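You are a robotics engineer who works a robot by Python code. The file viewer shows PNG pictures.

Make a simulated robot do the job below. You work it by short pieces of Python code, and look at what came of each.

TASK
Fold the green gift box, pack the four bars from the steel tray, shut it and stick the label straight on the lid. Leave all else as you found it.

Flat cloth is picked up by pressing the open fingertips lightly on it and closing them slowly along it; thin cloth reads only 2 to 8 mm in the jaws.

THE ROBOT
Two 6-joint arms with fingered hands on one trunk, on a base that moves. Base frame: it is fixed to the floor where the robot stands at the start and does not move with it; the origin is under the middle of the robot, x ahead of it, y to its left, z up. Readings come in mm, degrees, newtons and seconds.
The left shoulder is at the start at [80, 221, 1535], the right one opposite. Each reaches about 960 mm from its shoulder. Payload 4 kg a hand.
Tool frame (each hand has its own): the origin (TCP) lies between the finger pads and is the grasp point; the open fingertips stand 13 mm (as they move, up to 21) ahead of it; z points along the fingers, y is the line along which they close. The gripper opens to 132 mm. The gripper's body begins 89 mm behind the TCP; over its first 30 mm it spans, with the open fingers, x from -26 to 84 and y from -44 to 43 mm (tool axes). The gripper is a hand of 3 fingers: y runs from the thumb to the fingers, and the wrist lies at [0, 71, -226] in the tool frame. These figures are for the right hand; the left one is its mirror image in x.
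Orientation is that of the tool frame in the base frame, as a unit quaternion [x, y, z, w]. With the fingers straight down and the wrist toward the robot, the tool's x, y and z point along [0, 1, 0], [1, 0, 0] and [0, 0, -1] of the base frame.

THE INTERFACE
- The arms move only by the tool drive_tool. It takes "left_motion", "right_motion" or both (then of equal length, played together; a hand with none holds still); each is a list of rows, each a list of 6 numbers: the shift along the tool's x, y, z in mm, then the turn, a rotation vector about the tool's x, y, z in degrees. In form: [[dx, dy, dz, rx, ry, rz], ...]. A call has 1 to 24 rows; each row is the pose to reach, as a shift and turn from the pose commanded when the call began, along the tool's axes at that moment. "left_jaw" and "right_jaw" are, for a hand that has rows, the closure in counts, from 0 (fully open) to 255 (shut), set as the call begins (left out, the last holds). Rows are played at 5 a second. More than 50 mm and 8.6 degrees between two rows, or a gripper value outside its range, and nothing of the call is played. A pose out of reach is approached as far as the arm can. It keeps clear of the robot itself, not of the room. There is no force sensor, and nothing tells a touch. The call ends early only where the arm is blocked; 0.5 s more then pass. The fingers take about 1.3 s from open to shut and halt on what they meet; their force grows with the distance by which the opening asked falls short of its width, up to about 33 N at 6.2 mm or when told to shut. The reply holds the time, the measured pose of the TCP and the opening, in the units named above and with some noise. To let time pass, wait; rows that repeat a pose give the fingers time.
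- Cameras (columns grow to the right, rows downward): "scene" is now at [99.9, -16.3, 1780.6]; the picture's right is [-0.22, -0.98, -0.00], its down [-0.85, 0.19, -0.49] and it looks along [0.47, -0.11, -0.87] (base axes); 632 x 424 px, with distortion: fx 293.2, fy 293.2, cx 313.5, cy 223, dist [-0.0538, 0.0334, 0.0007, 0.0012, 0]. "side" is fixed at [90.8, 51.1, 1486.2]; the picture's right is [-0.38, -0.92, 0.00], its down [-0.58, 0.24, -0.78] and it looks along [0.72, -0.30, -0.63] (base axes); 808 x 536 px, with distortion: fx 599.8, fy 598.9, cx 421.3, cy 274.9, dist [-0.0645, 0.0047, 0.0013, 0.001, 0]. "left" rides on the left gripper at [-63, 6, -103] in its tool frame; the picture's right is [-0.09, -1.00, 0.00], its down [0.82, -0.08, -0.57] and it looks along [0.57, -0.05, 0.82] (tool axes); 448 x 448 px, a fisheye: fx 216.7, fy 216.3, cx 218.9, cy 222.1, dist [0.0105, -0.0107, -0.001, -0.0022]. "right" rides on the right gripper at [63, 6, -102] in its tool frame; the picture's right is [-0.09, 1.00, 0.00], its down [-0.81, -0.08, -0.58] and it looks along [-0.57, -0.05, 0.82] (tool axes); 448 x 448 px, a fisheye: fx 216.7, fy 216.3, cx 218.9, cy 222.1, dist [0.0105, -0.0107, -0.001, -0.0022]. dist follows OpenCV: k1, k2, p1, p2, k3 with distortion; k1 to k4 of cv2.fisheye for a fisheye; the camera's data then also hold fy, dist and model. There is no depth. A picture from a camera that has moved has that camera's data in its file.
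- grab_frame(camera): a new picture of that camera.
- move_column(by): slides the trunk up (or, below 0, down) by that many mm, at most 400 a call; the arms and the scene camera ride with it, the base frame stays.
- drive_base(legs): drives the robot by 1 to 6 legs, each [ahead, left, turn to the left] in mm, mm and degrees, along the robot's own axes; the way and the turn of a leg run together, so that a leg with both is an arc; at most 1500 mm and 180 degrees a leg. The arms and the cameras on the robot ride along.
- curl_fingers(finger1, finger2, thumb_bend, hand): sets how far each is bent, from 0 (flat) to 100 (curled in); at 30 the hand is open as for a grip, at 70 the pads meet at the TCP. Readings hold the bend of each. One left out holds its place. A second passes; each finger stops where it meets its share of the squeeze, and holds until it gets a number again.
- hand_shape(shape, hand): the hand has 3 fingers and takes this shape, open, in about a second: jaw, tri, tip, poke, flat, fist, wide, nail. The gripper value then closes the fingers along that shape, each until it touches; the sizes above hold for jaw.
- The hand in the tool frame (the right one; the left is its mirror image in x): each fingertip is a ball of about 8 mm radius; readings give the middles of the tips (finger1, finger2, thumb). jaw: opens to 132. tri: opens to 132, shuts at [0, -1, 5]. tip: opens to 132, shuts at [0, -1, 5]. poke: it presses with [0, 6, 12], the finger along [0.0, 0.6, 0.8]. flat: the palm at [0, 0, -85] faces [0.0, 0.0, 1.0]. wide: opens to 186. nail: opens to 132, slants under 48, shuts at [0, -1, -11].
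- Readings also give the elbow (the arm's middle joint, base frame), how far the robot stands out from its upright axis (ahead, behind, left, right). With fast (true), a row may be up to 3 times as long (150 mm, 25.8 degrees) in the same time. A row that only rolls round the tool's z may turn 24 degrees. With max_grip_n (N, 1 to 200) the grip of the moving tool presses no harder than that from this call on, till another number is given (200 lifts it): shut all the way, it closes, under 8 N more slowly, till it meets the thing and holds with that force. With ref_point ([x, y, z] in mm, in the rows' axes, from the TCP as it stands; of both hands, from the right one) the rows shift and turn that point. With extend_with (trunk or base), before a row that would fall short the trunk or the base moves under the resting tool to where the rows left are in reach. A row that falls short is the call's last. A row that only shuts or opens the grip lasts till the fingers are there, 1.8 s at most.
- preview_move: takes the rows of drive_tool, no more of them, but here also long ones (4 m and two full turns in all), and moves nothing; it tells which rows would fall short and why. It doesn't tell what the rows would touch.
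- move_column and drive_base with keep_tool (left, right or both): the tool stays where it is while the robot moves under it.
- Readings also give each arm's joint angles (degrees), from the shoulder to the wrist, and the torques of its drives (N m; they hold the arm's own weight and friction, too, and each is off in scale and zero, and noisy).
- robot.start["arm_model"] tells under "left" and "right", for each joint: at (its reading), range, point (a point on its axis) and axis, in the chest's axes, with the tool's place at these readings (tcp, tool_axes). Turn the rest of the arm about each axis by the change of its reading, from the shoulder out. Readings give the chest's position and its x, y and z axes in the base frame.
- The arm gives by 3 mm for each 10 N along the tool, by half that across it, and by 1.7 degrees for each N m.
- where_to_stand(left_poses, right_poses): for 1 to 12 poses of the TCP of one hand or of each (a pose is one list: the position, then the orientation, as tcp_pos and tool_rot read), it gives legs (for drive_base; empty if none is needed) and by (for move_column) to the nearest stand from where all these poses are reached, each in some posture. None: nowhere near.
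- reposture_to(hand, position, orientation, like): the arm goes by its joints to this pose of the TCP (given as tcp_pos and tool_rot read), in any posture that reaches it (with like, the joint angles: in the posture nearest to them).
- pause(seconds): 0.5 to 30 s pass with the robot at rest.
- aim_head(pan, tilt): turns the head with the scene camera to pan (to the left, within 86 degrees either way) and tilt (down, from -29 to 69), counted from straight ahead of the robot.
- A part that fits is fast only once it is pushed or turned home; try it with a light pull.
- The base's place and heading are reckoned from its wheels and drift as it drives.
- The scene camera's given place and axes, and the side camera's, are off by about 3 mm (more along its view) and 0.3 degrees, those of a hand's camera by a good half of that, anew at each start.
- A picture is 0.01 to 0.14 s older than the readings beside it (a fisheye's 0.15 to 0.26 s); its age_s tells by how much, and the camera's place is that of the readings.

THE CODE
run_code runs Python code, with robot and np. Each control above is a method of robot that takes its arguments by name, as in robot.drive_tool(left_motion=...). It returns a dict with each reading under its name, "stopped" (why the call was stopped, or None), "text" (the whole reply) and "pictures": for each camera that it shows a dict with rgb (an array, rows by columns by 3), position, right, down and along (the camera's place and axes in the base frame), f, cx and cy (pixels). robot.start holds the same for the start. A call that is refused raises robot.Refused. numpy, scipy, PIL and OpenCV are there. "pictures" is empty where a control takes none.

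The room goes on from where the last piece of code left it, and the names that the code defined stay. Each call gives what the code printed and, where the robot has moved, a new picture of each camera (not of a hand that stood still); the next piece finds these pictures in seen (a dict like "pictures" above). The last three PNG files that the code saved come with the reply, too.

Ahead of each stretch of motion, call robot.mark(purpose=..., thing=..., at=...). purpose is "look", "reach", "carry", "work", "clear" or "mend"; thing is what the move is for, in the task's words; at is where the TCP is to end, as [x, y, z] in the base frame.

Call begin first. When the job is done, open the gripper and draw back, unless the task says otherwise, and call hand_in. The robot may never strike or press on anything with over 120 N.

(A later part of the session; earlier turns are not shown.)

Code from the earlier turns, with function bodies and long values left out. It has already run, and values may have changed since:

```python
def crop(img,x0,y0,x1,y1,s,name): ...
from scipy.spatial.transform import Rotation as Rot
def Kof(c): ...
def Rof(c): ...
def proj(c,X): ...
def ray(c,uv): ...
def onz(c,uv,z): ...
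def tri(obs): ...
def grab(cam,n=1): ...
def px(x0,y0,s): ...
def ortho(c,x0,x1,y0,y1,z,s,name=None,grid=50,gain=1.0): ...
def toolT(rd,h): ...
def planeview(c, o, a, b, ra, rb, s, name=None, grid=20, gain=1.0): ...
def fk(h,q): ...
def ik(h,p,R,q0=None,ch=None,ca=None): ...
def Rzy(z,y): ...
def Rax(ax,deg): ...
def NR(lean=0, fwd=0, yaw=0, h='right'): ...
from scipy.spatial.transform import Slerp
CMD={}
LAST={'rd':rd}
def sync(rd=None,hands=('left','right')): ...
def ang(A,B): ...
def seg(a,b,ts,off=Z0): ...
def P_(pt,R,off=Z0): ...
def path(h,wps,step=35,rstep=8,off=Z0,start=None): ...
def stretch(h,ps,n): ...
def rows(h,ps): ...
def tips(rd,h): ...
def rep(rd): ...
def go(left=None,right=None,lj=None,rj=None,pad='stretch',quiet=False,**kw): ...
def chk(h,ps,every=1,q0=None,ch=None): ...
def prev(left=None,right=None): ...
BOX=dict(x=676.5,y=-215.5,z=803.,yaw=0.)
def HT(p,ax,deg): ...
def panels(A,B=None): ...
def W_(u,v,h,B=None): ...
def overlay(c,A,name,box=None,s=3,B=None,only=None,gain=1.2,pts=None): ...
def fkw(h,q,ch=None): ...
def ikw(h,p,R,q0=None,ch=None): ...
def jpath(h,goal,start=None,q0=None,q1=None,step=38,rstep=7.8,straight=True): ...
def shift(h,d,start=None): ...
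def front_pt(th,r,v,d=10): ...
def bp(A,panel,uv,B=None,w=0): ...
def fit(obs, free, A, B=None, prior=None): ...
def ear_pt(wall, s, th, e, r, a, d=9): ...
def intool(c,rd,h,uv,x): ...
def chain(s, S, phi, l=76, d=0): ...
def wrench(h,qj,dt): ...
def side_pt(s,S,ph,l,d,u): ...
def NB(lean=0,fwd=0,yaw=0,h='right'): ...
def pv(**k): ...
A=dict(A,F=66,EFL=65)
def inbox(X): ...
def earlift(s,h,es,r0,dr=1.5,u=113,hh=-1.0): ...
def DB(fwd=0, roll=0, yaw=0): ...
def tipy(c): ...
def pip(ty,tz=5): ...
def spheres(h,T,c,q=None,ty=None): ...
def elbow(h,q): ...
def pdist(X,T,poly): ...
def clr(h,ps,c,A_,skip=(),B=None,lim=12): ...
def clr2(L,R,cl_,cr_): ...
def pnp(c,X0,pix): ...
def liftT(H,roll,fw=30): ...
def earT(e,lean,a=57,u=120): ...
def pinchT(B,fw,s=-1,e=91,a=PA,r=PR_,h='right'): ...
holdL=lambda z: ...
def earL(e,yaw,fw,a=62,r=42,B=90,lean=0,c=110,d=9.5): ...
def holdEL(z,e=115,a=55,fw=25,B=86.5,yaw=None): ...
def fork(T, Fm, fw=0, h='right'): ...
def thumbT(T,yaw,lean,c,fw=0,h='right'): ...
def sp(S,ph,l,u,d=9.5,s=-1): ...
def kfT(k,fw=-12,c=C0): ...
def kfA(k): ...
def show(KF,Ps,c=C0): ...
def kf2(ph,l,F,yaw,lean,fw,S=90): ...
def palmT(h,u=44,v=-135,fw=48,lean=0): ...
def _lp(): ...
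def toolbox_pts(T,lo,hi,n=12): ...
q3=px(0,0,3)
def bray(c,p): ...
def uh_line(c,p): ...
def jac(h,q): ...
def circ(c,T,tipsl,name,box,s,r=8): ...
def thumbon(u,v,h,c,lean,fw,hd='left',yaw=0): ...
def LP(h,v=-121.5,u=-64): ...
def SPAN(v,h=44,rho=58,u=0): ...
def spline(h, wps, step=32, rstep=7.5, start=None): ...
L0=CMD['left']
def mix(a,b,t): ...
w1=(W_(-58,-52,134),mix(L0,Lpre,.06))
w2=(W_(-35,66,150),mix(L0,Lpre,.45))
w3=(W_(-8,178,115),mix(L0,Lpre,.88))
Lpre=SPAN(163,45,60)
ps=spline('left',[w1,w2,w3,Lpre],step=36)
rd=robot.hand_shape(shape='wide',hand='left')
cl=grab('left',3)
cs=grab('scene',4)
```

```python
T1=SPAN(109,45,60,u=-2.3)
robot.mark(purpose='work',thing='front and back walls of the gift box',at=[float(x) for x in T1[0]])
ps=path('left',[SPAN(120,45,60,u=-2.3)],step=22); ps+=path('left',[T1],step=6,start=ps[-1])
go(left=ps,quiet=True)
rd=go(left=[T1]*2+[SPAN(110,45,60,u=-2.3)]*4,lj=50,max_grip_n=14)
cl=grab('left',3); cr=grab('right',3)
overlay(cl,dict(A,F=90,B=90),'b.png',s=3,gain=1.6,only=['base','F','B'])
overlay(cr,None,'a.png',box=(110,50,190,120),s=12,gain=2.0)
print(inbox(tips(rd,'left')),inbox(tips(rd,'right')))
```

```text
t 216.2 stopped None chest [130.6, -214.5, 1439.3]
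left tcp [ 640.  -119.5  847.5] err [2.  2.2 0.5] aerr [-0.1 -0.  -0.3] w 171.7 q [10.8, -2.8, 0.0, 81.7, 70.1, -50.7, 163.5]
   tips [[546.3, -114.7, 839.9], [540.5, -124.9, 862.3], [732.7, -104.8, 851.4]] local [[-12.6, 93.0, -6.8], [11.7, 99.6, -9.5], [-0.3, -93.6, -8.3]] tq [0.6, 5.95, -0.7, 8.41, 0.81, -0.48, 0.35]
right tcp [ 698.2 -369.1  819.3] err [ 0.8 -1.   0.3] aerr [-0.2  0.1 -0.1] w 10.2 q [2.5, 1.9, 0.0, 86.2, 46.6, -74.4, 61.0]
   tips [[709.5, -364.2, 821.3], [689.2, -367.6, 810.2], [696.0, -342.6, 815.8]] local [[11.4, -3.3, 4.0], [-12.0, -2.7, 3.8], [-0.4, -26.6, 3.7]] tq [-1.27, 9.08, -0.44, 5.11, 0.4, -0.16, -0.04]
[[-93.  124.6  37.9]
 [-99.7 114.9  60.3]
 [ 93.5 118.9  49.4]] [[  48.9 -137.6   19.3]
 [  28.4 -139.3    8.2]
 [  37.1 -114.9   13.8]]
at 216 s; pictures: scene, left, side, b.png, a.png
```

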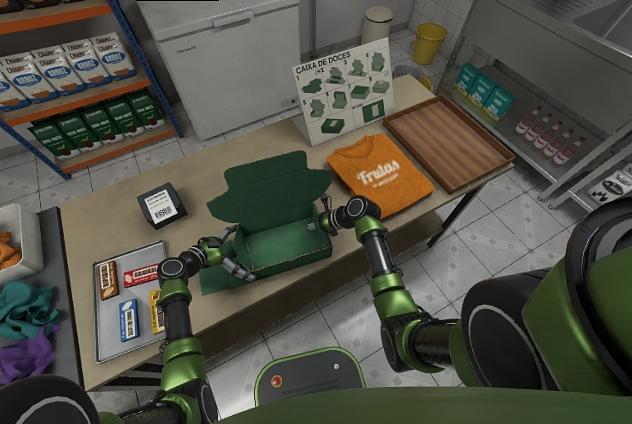

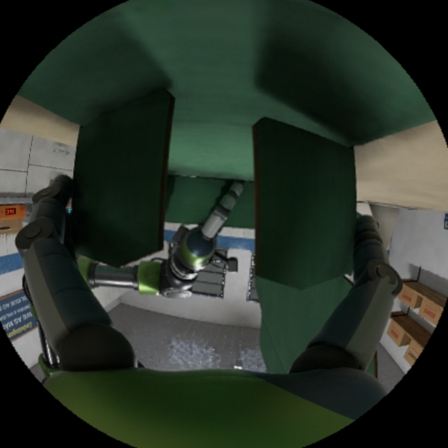

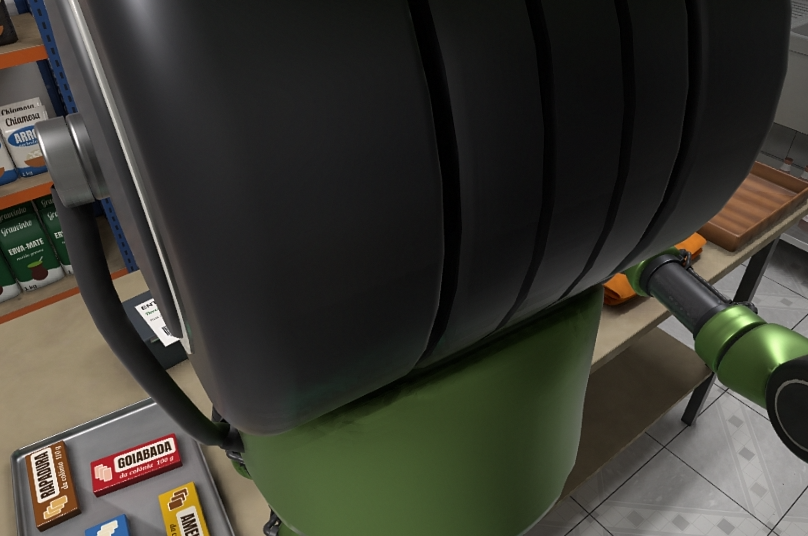

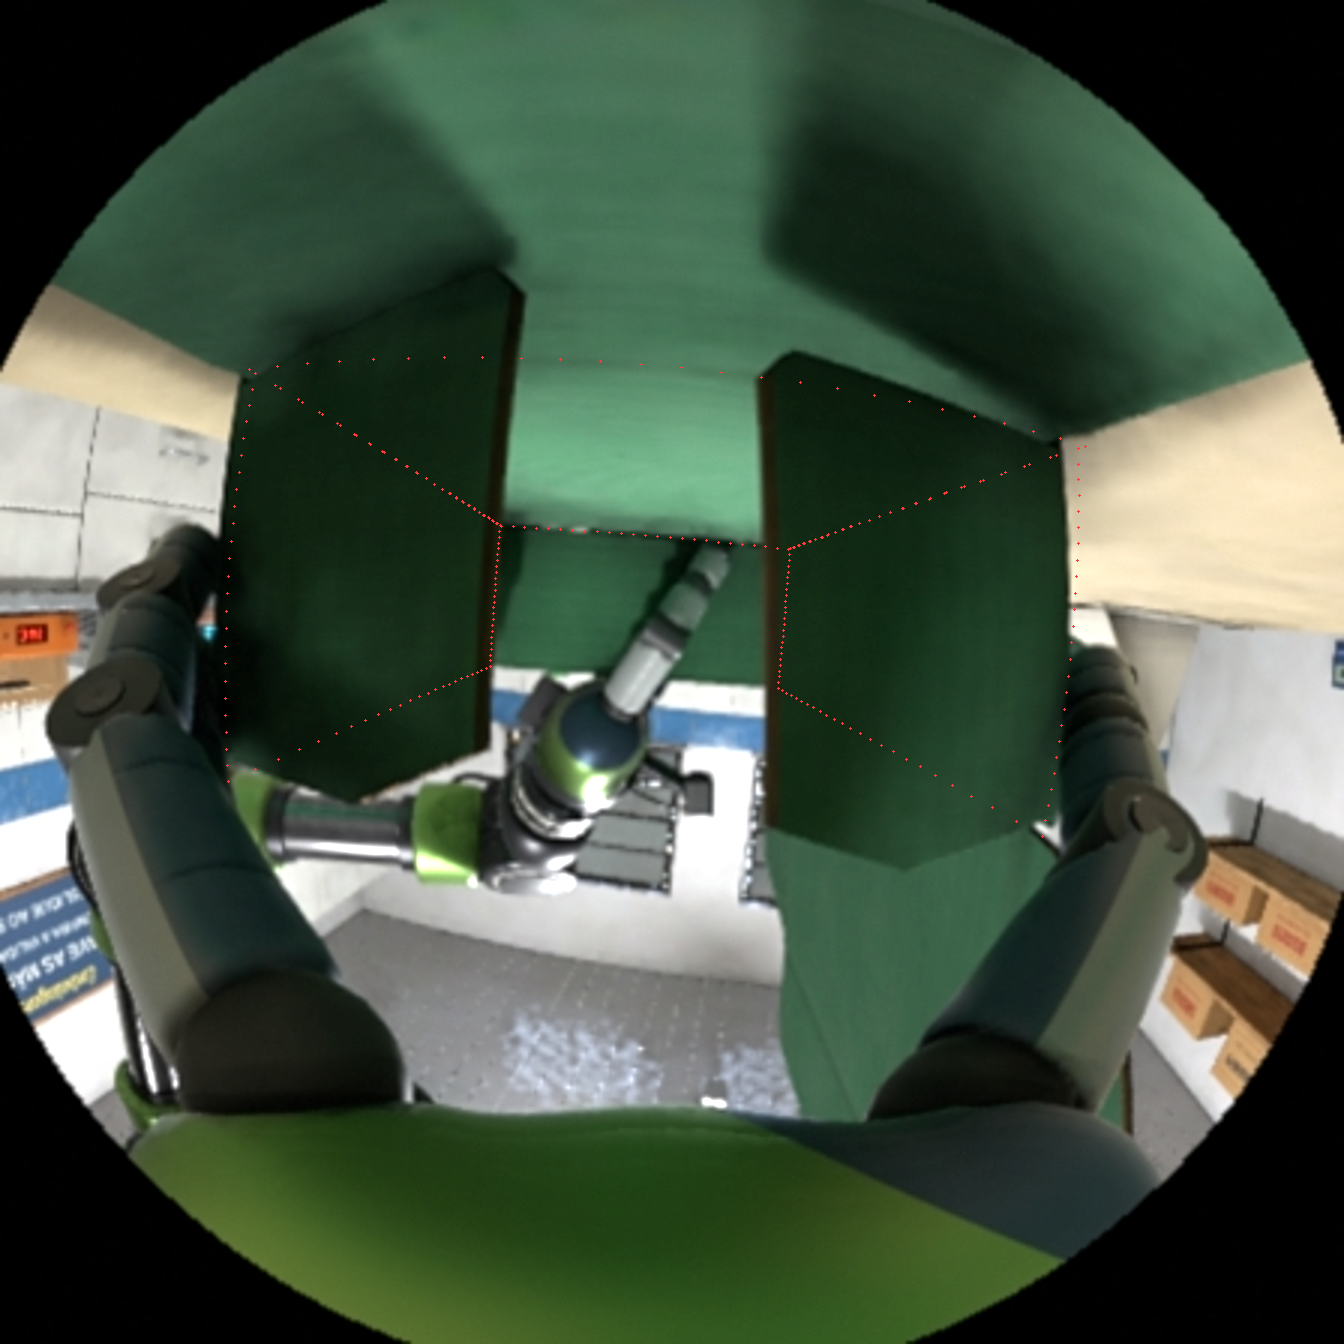

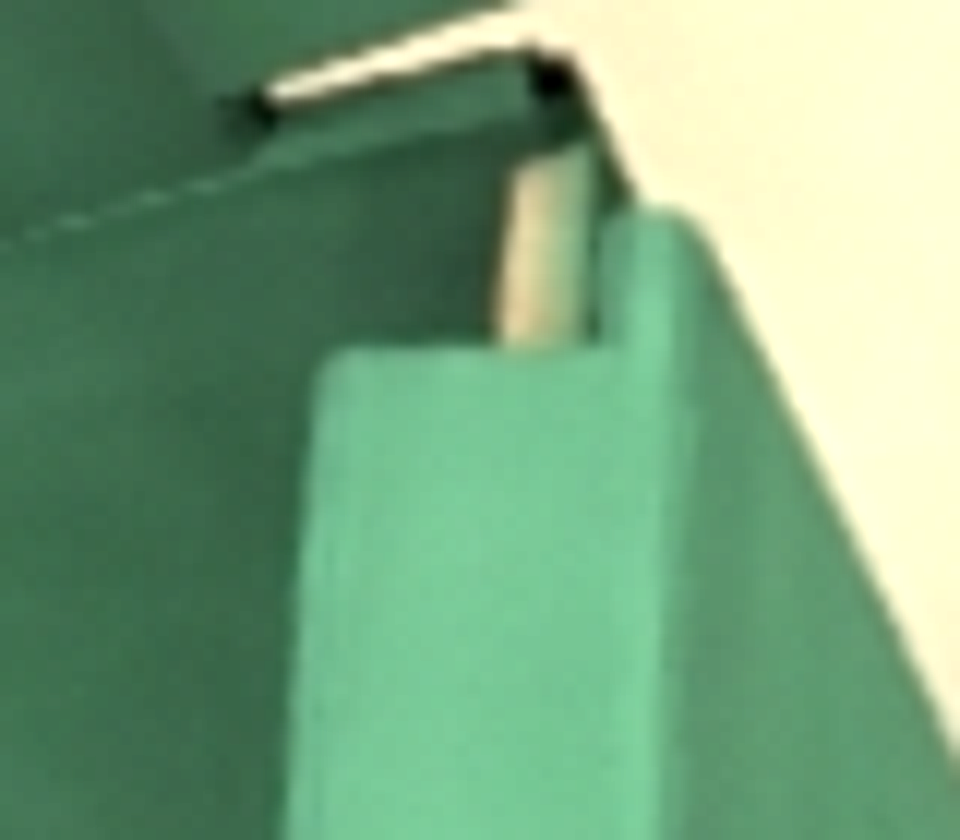

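```python
rd=go(left=[CMD['left']]*6,lj=70,max_grip_n=30)
cl=grab('left',3); cr=grab('right',3)
overlay(cl,dict(A,F=90,B=90),'b.png',s=3,gain=1.6,only=['base','F','B'])
overlay(cr,None,'a.png',box=(110,50,190,120),s=12,gain=2.0)
print(inbox(tips(rd,'left')),inbox(tips(rd,'right')))
```

```text
t 217.6 stopped None chest [130.6, -214.4, 1439.3]
left tcp [ 639.8 -119.3  847.6] err [1.8 2.4 0.6] aerr [-0.1 -0.  -0.3] w 171.7 q [10.9, -2.8, 0.0, 81.7, 70.0, -50.7, 163.5]
   tips [[546.8, -114.5, 840.7], [541.7, -123.9, 862.8], [730.3, -105.0, 851.3]] local [[-12.0, 92.3, -7.0], [11.6, 98.2, -10.3], [-0.4, -91.3, -8.0]] tq [0.1, 5.94, -0.75, 8.31, 0.85, -0.43, 0.36]
right tcp [ 698.2 -369.1  819.4] err [ 0.8 -1.   0.4] aerr [-0.2  0.1 -0.1] w 10.2 q [2.5, 1.9, 0.0, 86.2, 46.6, -74.4, 61.0]
   tips [[709.5, -364.2, 821.4], [689.2, -367.6, 810.3], [696.0, -342.6, 815.9]] local [[11.4, -3.3, 4.0], [-12.0, -2.7, 3.8], [-0.4, -26.6, 3.7]] tq [-1.25, 9.19, -0.56, 4.66, 0.48, -0.12, -0.07]
[[-92.5 124.7  38.7]
 [-98.5 115.8  60.8]
 [ 91.1 119.   49.3]] [[  48.9 -137.6   19.4]
 [  28.4 -139.3    8.3]
 [  37.1 -114.9   13.9]]
at 218 s; pictures: scene, side, b.png, a.png
```

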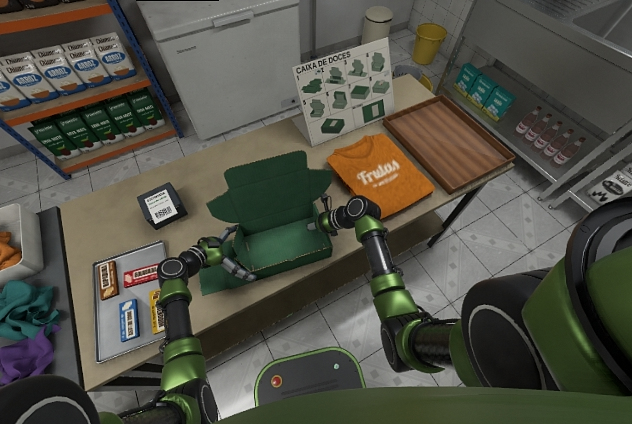

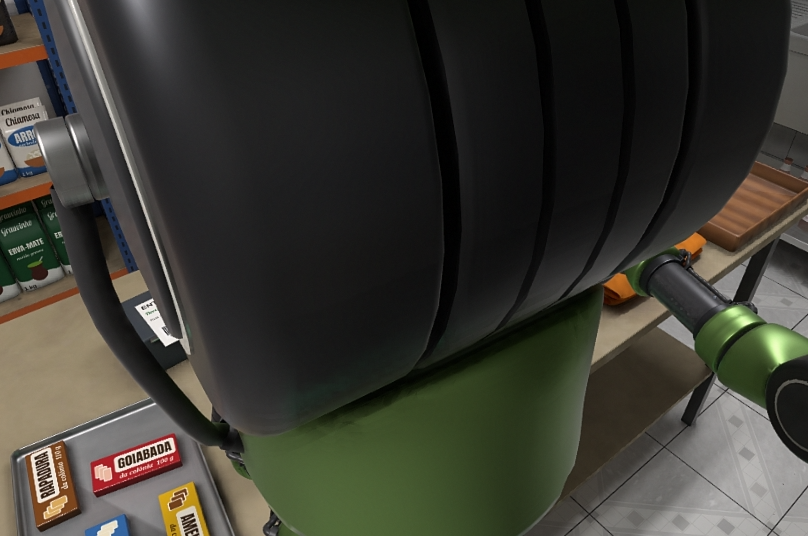

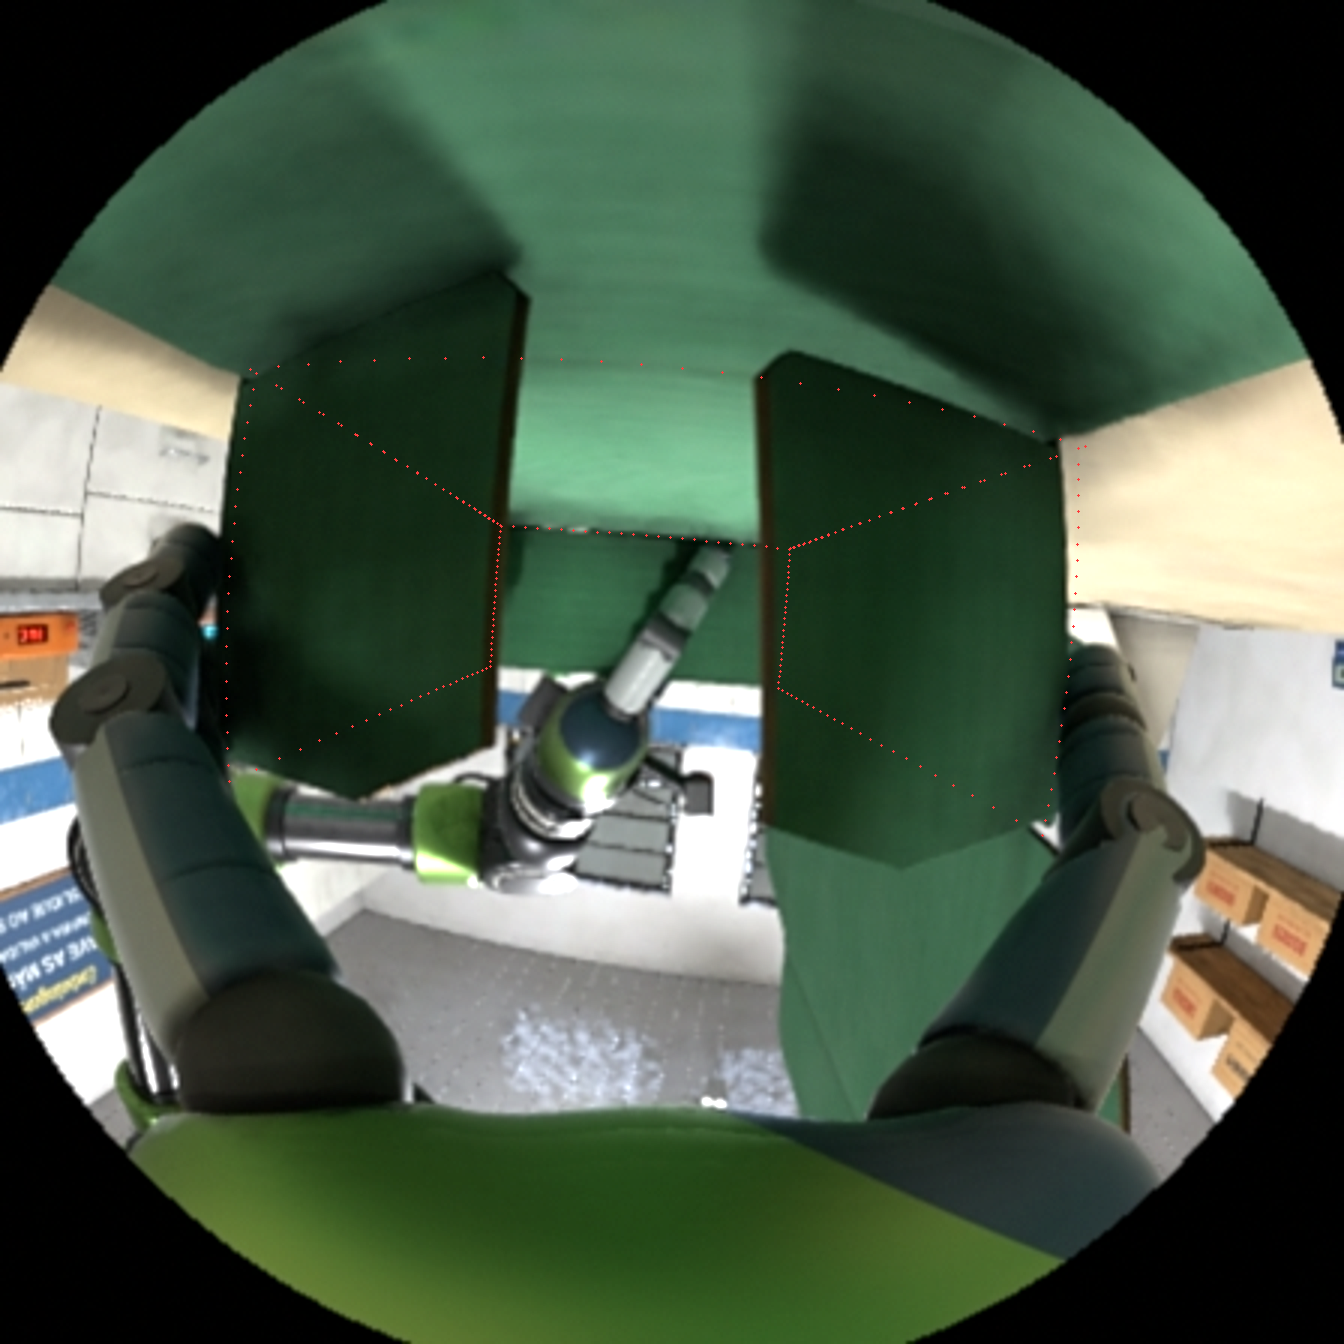

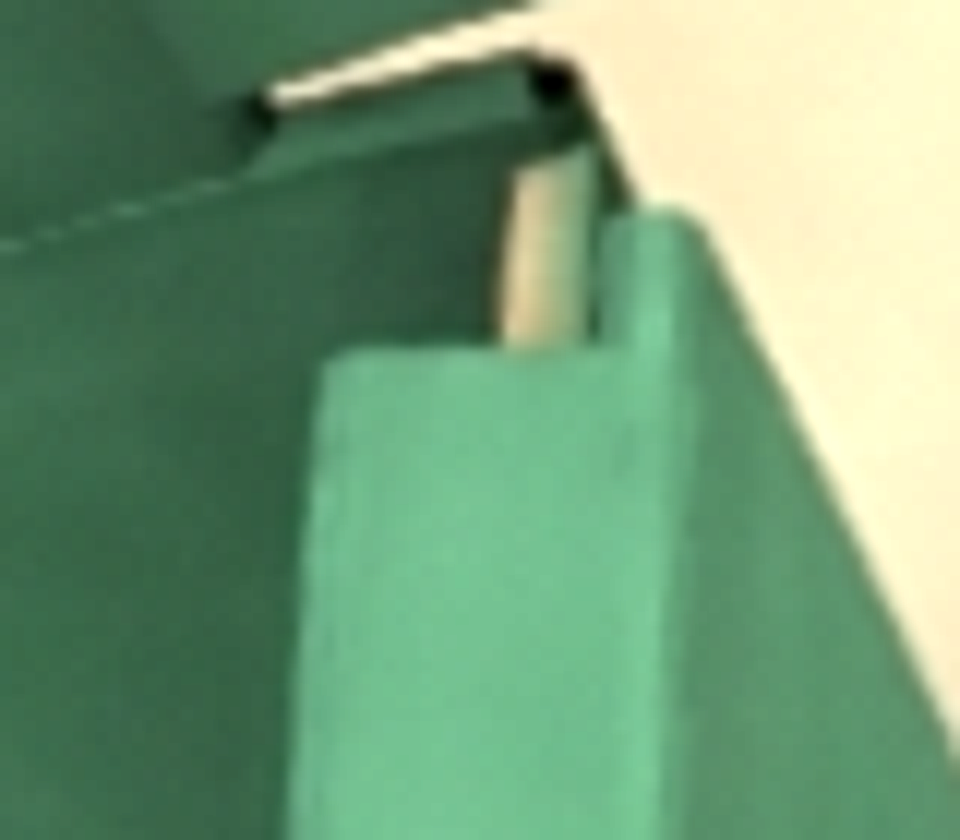

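```python
R0=CMD['right']; T1=shift('right',[0,0,9])
robot.mark(purpose='work',thing='right inner wall of the gift box',at=[float(x) for x in T1[0]])
rd=go(right=[R0]*3+path('right',[T1],step=3)+[T1]*2,rj=115)
cl=grab('left',3); cr=grab('right',3)
overlay(cl,dict(A,F=90,B=90),'b.png',s=3,gain=1.6,only=['base','F','B'])
overlay(cr,None,'c.png',s=3,gain=1.6)
overlay(cr,None,'a.png',box=(110,50,190,120),s=12,gain=2.0)
print(inbox(tips(rd,'left')),inbox(tips(rd,'right')))
```

```text
t 223.0 stopped None chest [132.5, -213.4, 1440.2]
left tcp [ 640.4 -120.7  847.3] err [2.4 1.  0.3] aerr [-0.1 -0.  -0.3] w 134.4 q [10.8, -2.8, 0.0, 81.6, 70.1, -50.6, 163.5]
   tips [[564.9, -124.2, 835.0], [566.4, -135.7, 855.9], [716.4, -118.8, 845.6]] local [[-11.9, 75.5, 4.0], [12.0, 74.9, 3.6], [0.6, -75.9, 4.4]] tq [1.57, 6.68, -0.59, 9.44, 1.02, -0.17, 0.4]
right tcp [ 697.1 -371.6  826.7] err [-0.3 -3.5 -1.3] aerr [-0.2  0.1  0. ] w 66.1 q [2.5, 1.5, 0.0, 88.0, 46.3, -75.5, 62.0]
   tips [[714.7, -404.9, 828.9], [694.7, -407.3, 817.7], [692.4, -324.1, 823.2]] local [[12.2, 35.4, 4.3], [-10.8, 35.0, 4.4], [0.1, -47.7, 3.9]] tq [-0.38, 10.15, -0.54, 6.6, 0.54, 0.13, -0.09]
[[-75.3 113.6  33. ]
 [-74.7 102.   53.9]
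 [ 76.1 106.3  43.6]] [[  50.6 -178.6   26.9]
 [  30.5 -179.3   15.7]
 [  35.1  -96.2   21.2]]
at 223 s; pictures: scene, right, left, side, b.png, c.png, a.png
```

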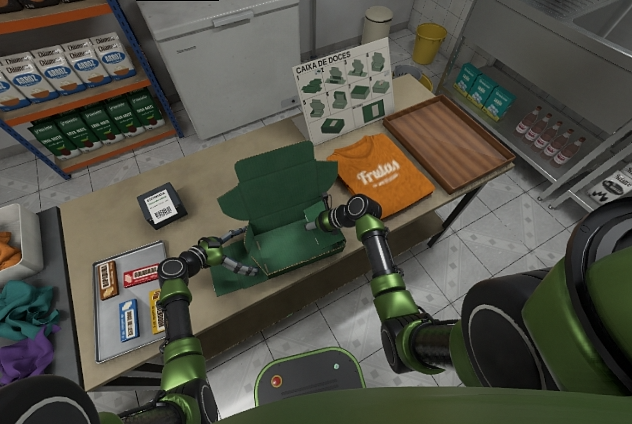

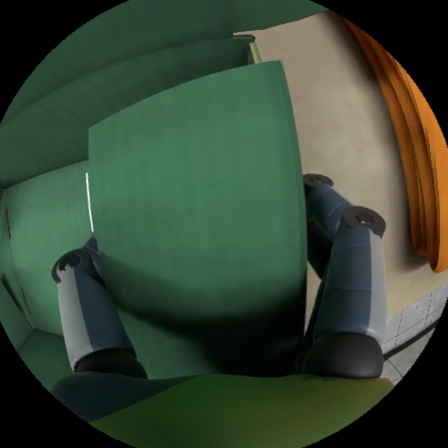

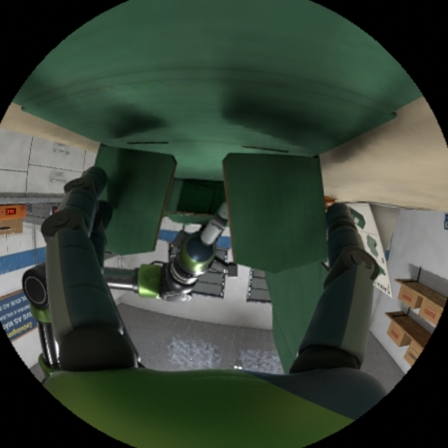

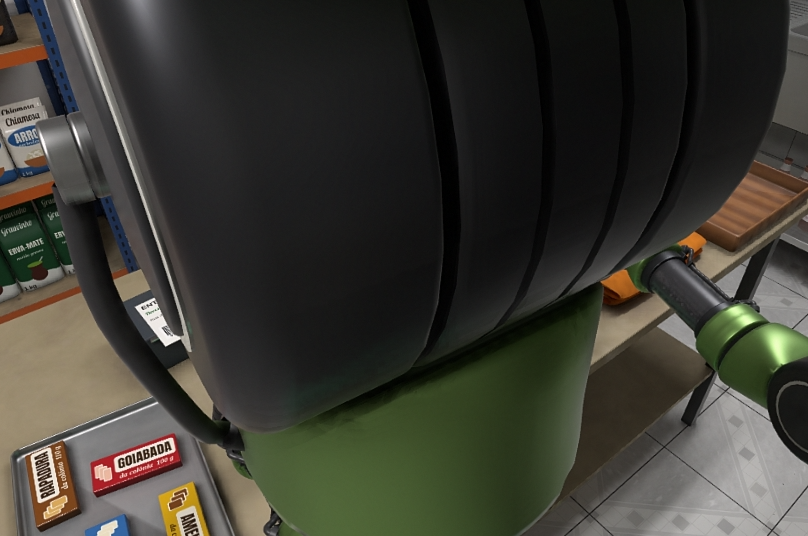

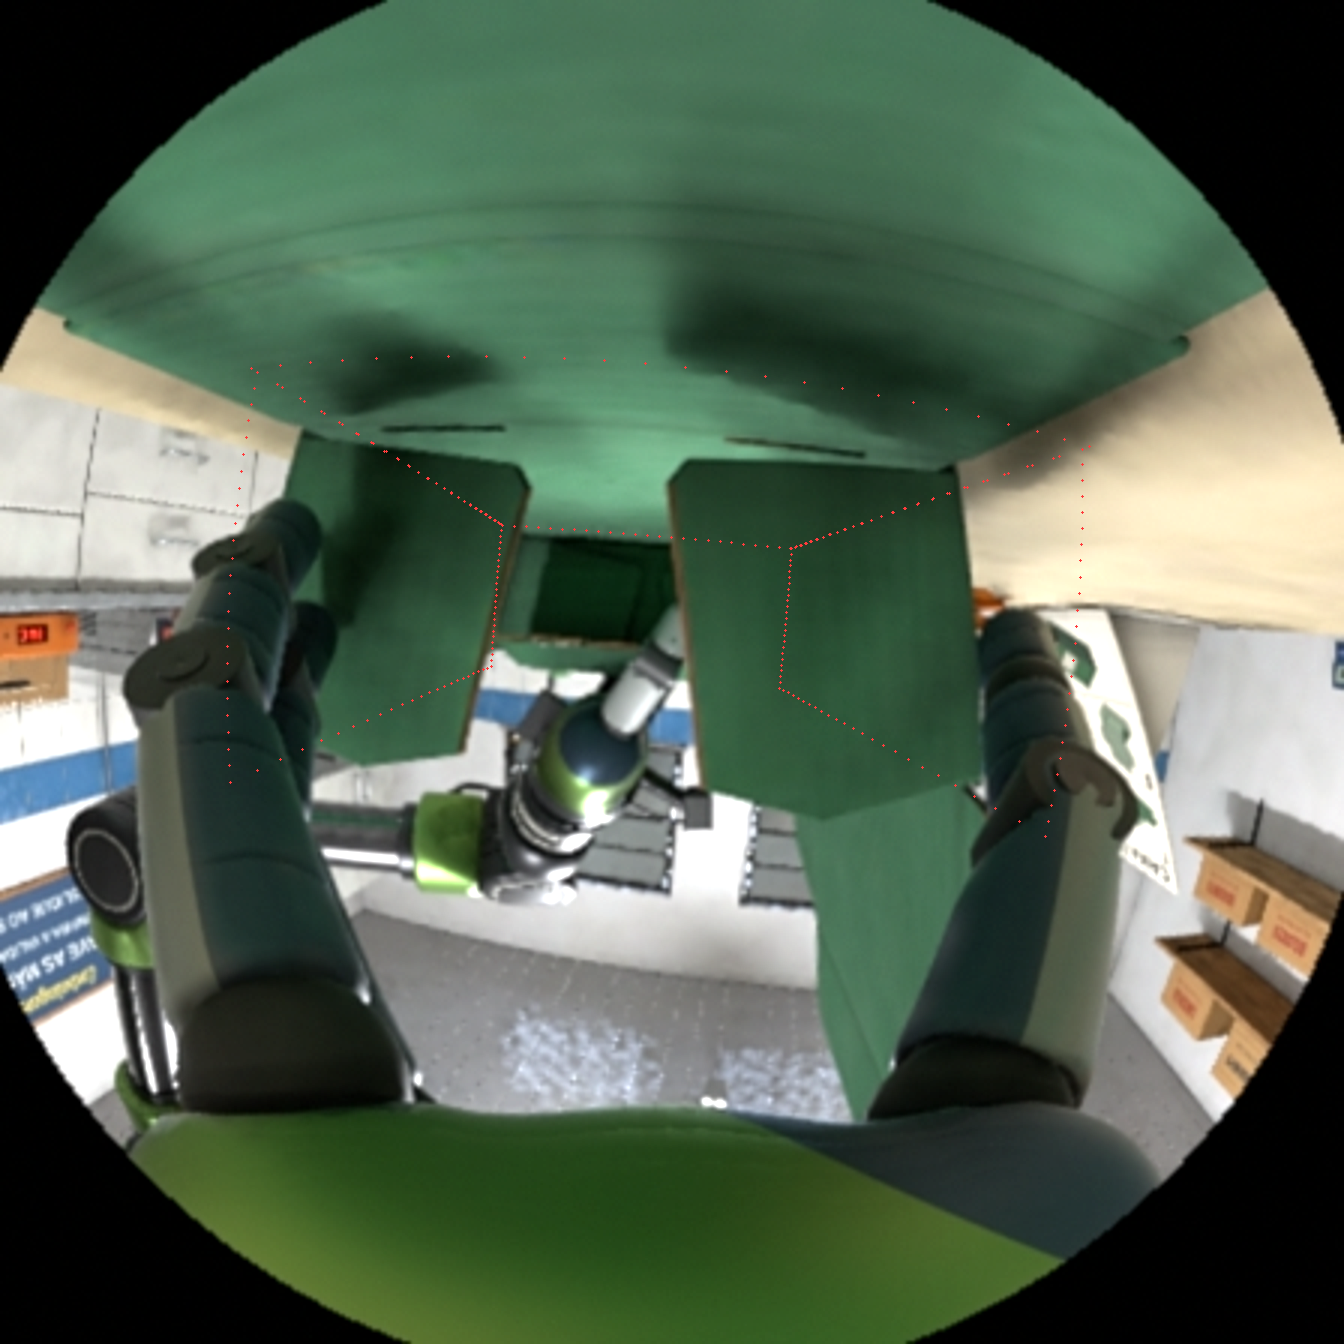

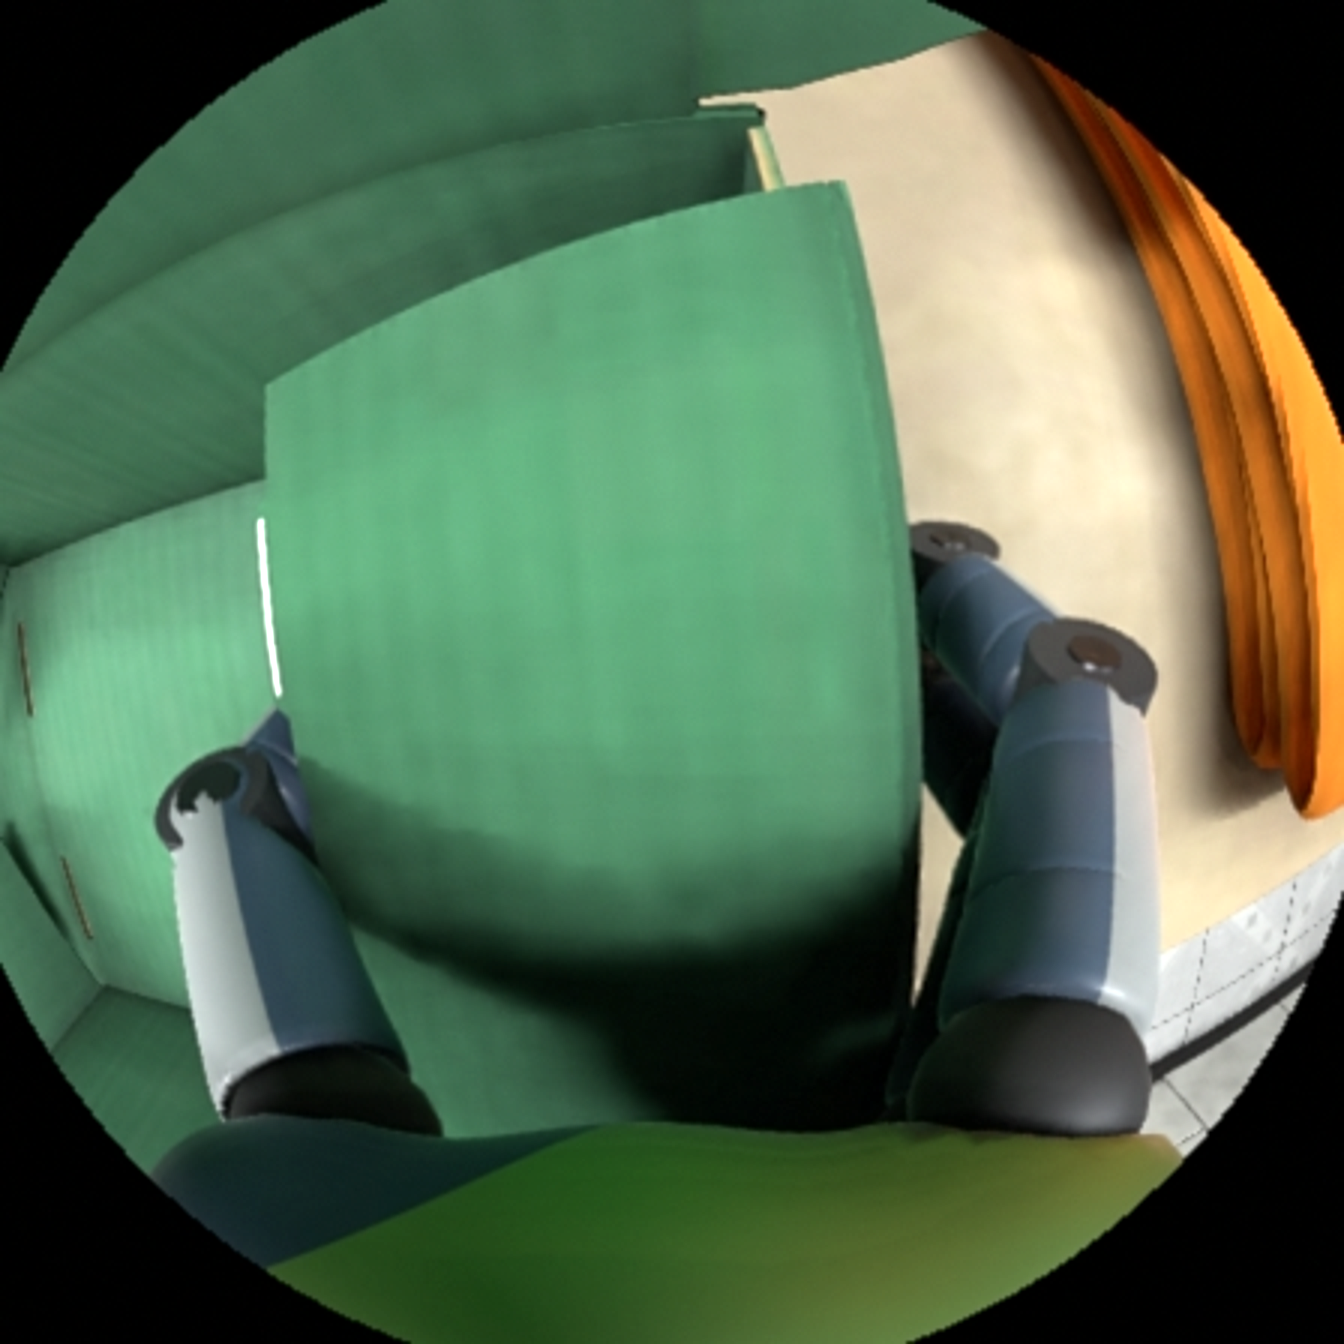

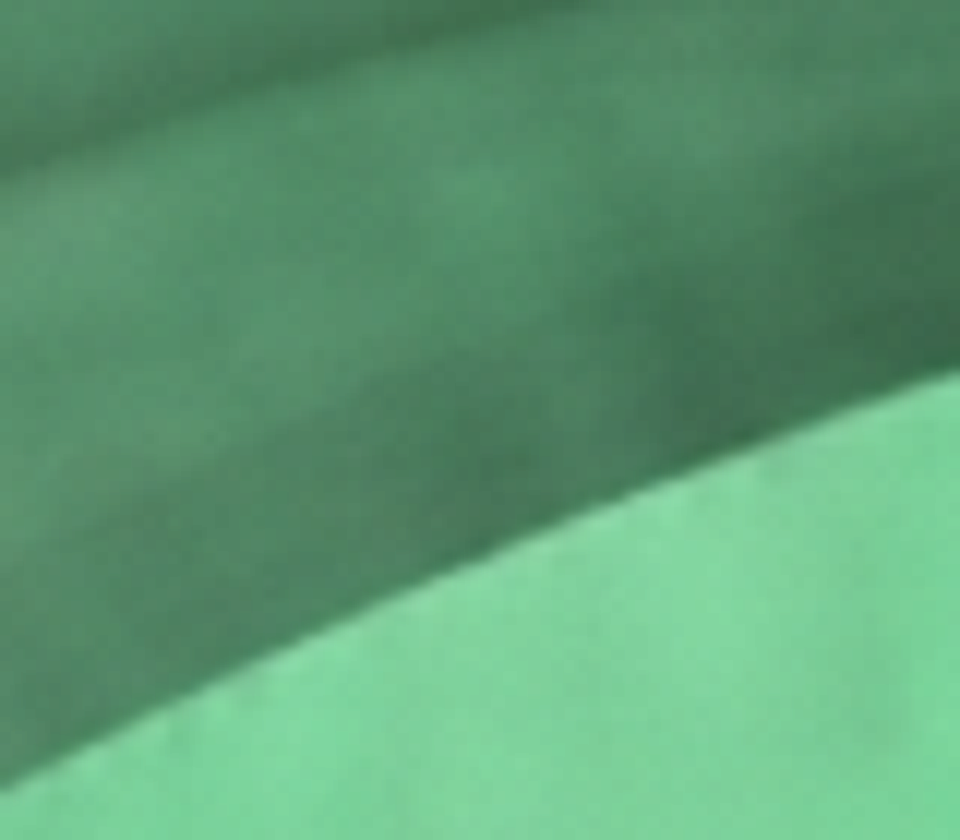

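```python
obs=[(cr,'base',((79,-100),(79,100)),q3(*p)) for p in[(262,478),(130,520),(15,565)]]
obs+=[(cr,'base',((-79,-100),(-79,100)),q3(*p)) for p in[(180,1005),(110,988)]]
obs+=[(cr,'base',(60.5,121.5),q3(20,625)),(cr,'base',(26.5,121.5),q3(31,715)),(cr,'base',(-26.5,121.5),q3(65,860)),(cr,'base',(-60.5,121.5),q3(90,936))]
obs+=[(cl,'base',(-60.5,121.5),q3(385,429)),(cl,'base',(-26.5,121.5),q3(503,428)),(cl,'base',(26.5,121.5),q3(727,440)),(cl,'base',(60.5,121.5),q3(864,455))]
obs+=[(cl,'SL',(-83,207.5),q3(64,325)),(cl,'SL',(83,207.5),q3(1190,347))]
obs+=[(cr,'B',((160,-100),(160,100)),q3(*p)) for p in[(690,118),(400,168),(200,255),(20,370)]]
obs+=[(cr,'IR',(76.5,-290.5),q3(267,385)),(cr,'IR',(57,-293),q3(261,520)),(cr,'IR',(31,-293),q3(279,693)),(cr,'SR',(83,-207.5),q3(842,183))]
obs+=[(cr,'IR',((76.5,-290.5),(79.5,-214.5)),q3(*p)) for p in[(450,288),(650,213)]]
obs+=[(cl,'EFL',(-143,202),q3(465,750)),(cl,'EBL',(143,202),q3(700,788)),(cl,'EBL',(155,177),q3(825,819)),(cl,'EFL',(-155,177),q3(362,764)),(cl,'EFL',(-88,202),q3(527,488)),(cl,'EBL',(88,202),q3(672,485))]
A2,B2=fit(obs,['x','y','yaw','B','F','SR','PR','IR','EFL','EBL'],dict(A,B=75,F=75,SR=85,PR=50,IR=70))
cs=grab('scene',4)
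overlay(cr,A2,'c.png',s=3,gain=1.5,B=B2); overlay(cl,A2,'b.png',s=3,gain=1.8,B=B2,only=['base','F','B','EFL','EBL','SL','EFR','EBR','IR'])
overlay(cs,A2,'a.png',box=(170,125,390,305),s=6,gain=1.8,B=dict(B2,x=B2['x']-6,y=B2['y']+4))
print(BOX,inbox([B2['x'],B2['y'],802]))
```

```text
{'x': 649.7, 'y': -268.7, 'yaw': 9.6, 'B': 79.2, 'F': 80.5, 'SR': 84.2, 'PR': 72.4, 'IR': 36.2, 'EFL': 69.9, 'EBL': 62.9} rms 1.56 max 4.7
{'x': 649.3998123446644, 'y': -231.13152232117372, 'z': 802.0, 'yaw': 4.76799474102641} [[ -2.8 -37.4   0. ]]
at 223 s; pictures: c.png, b.png, a.png
```

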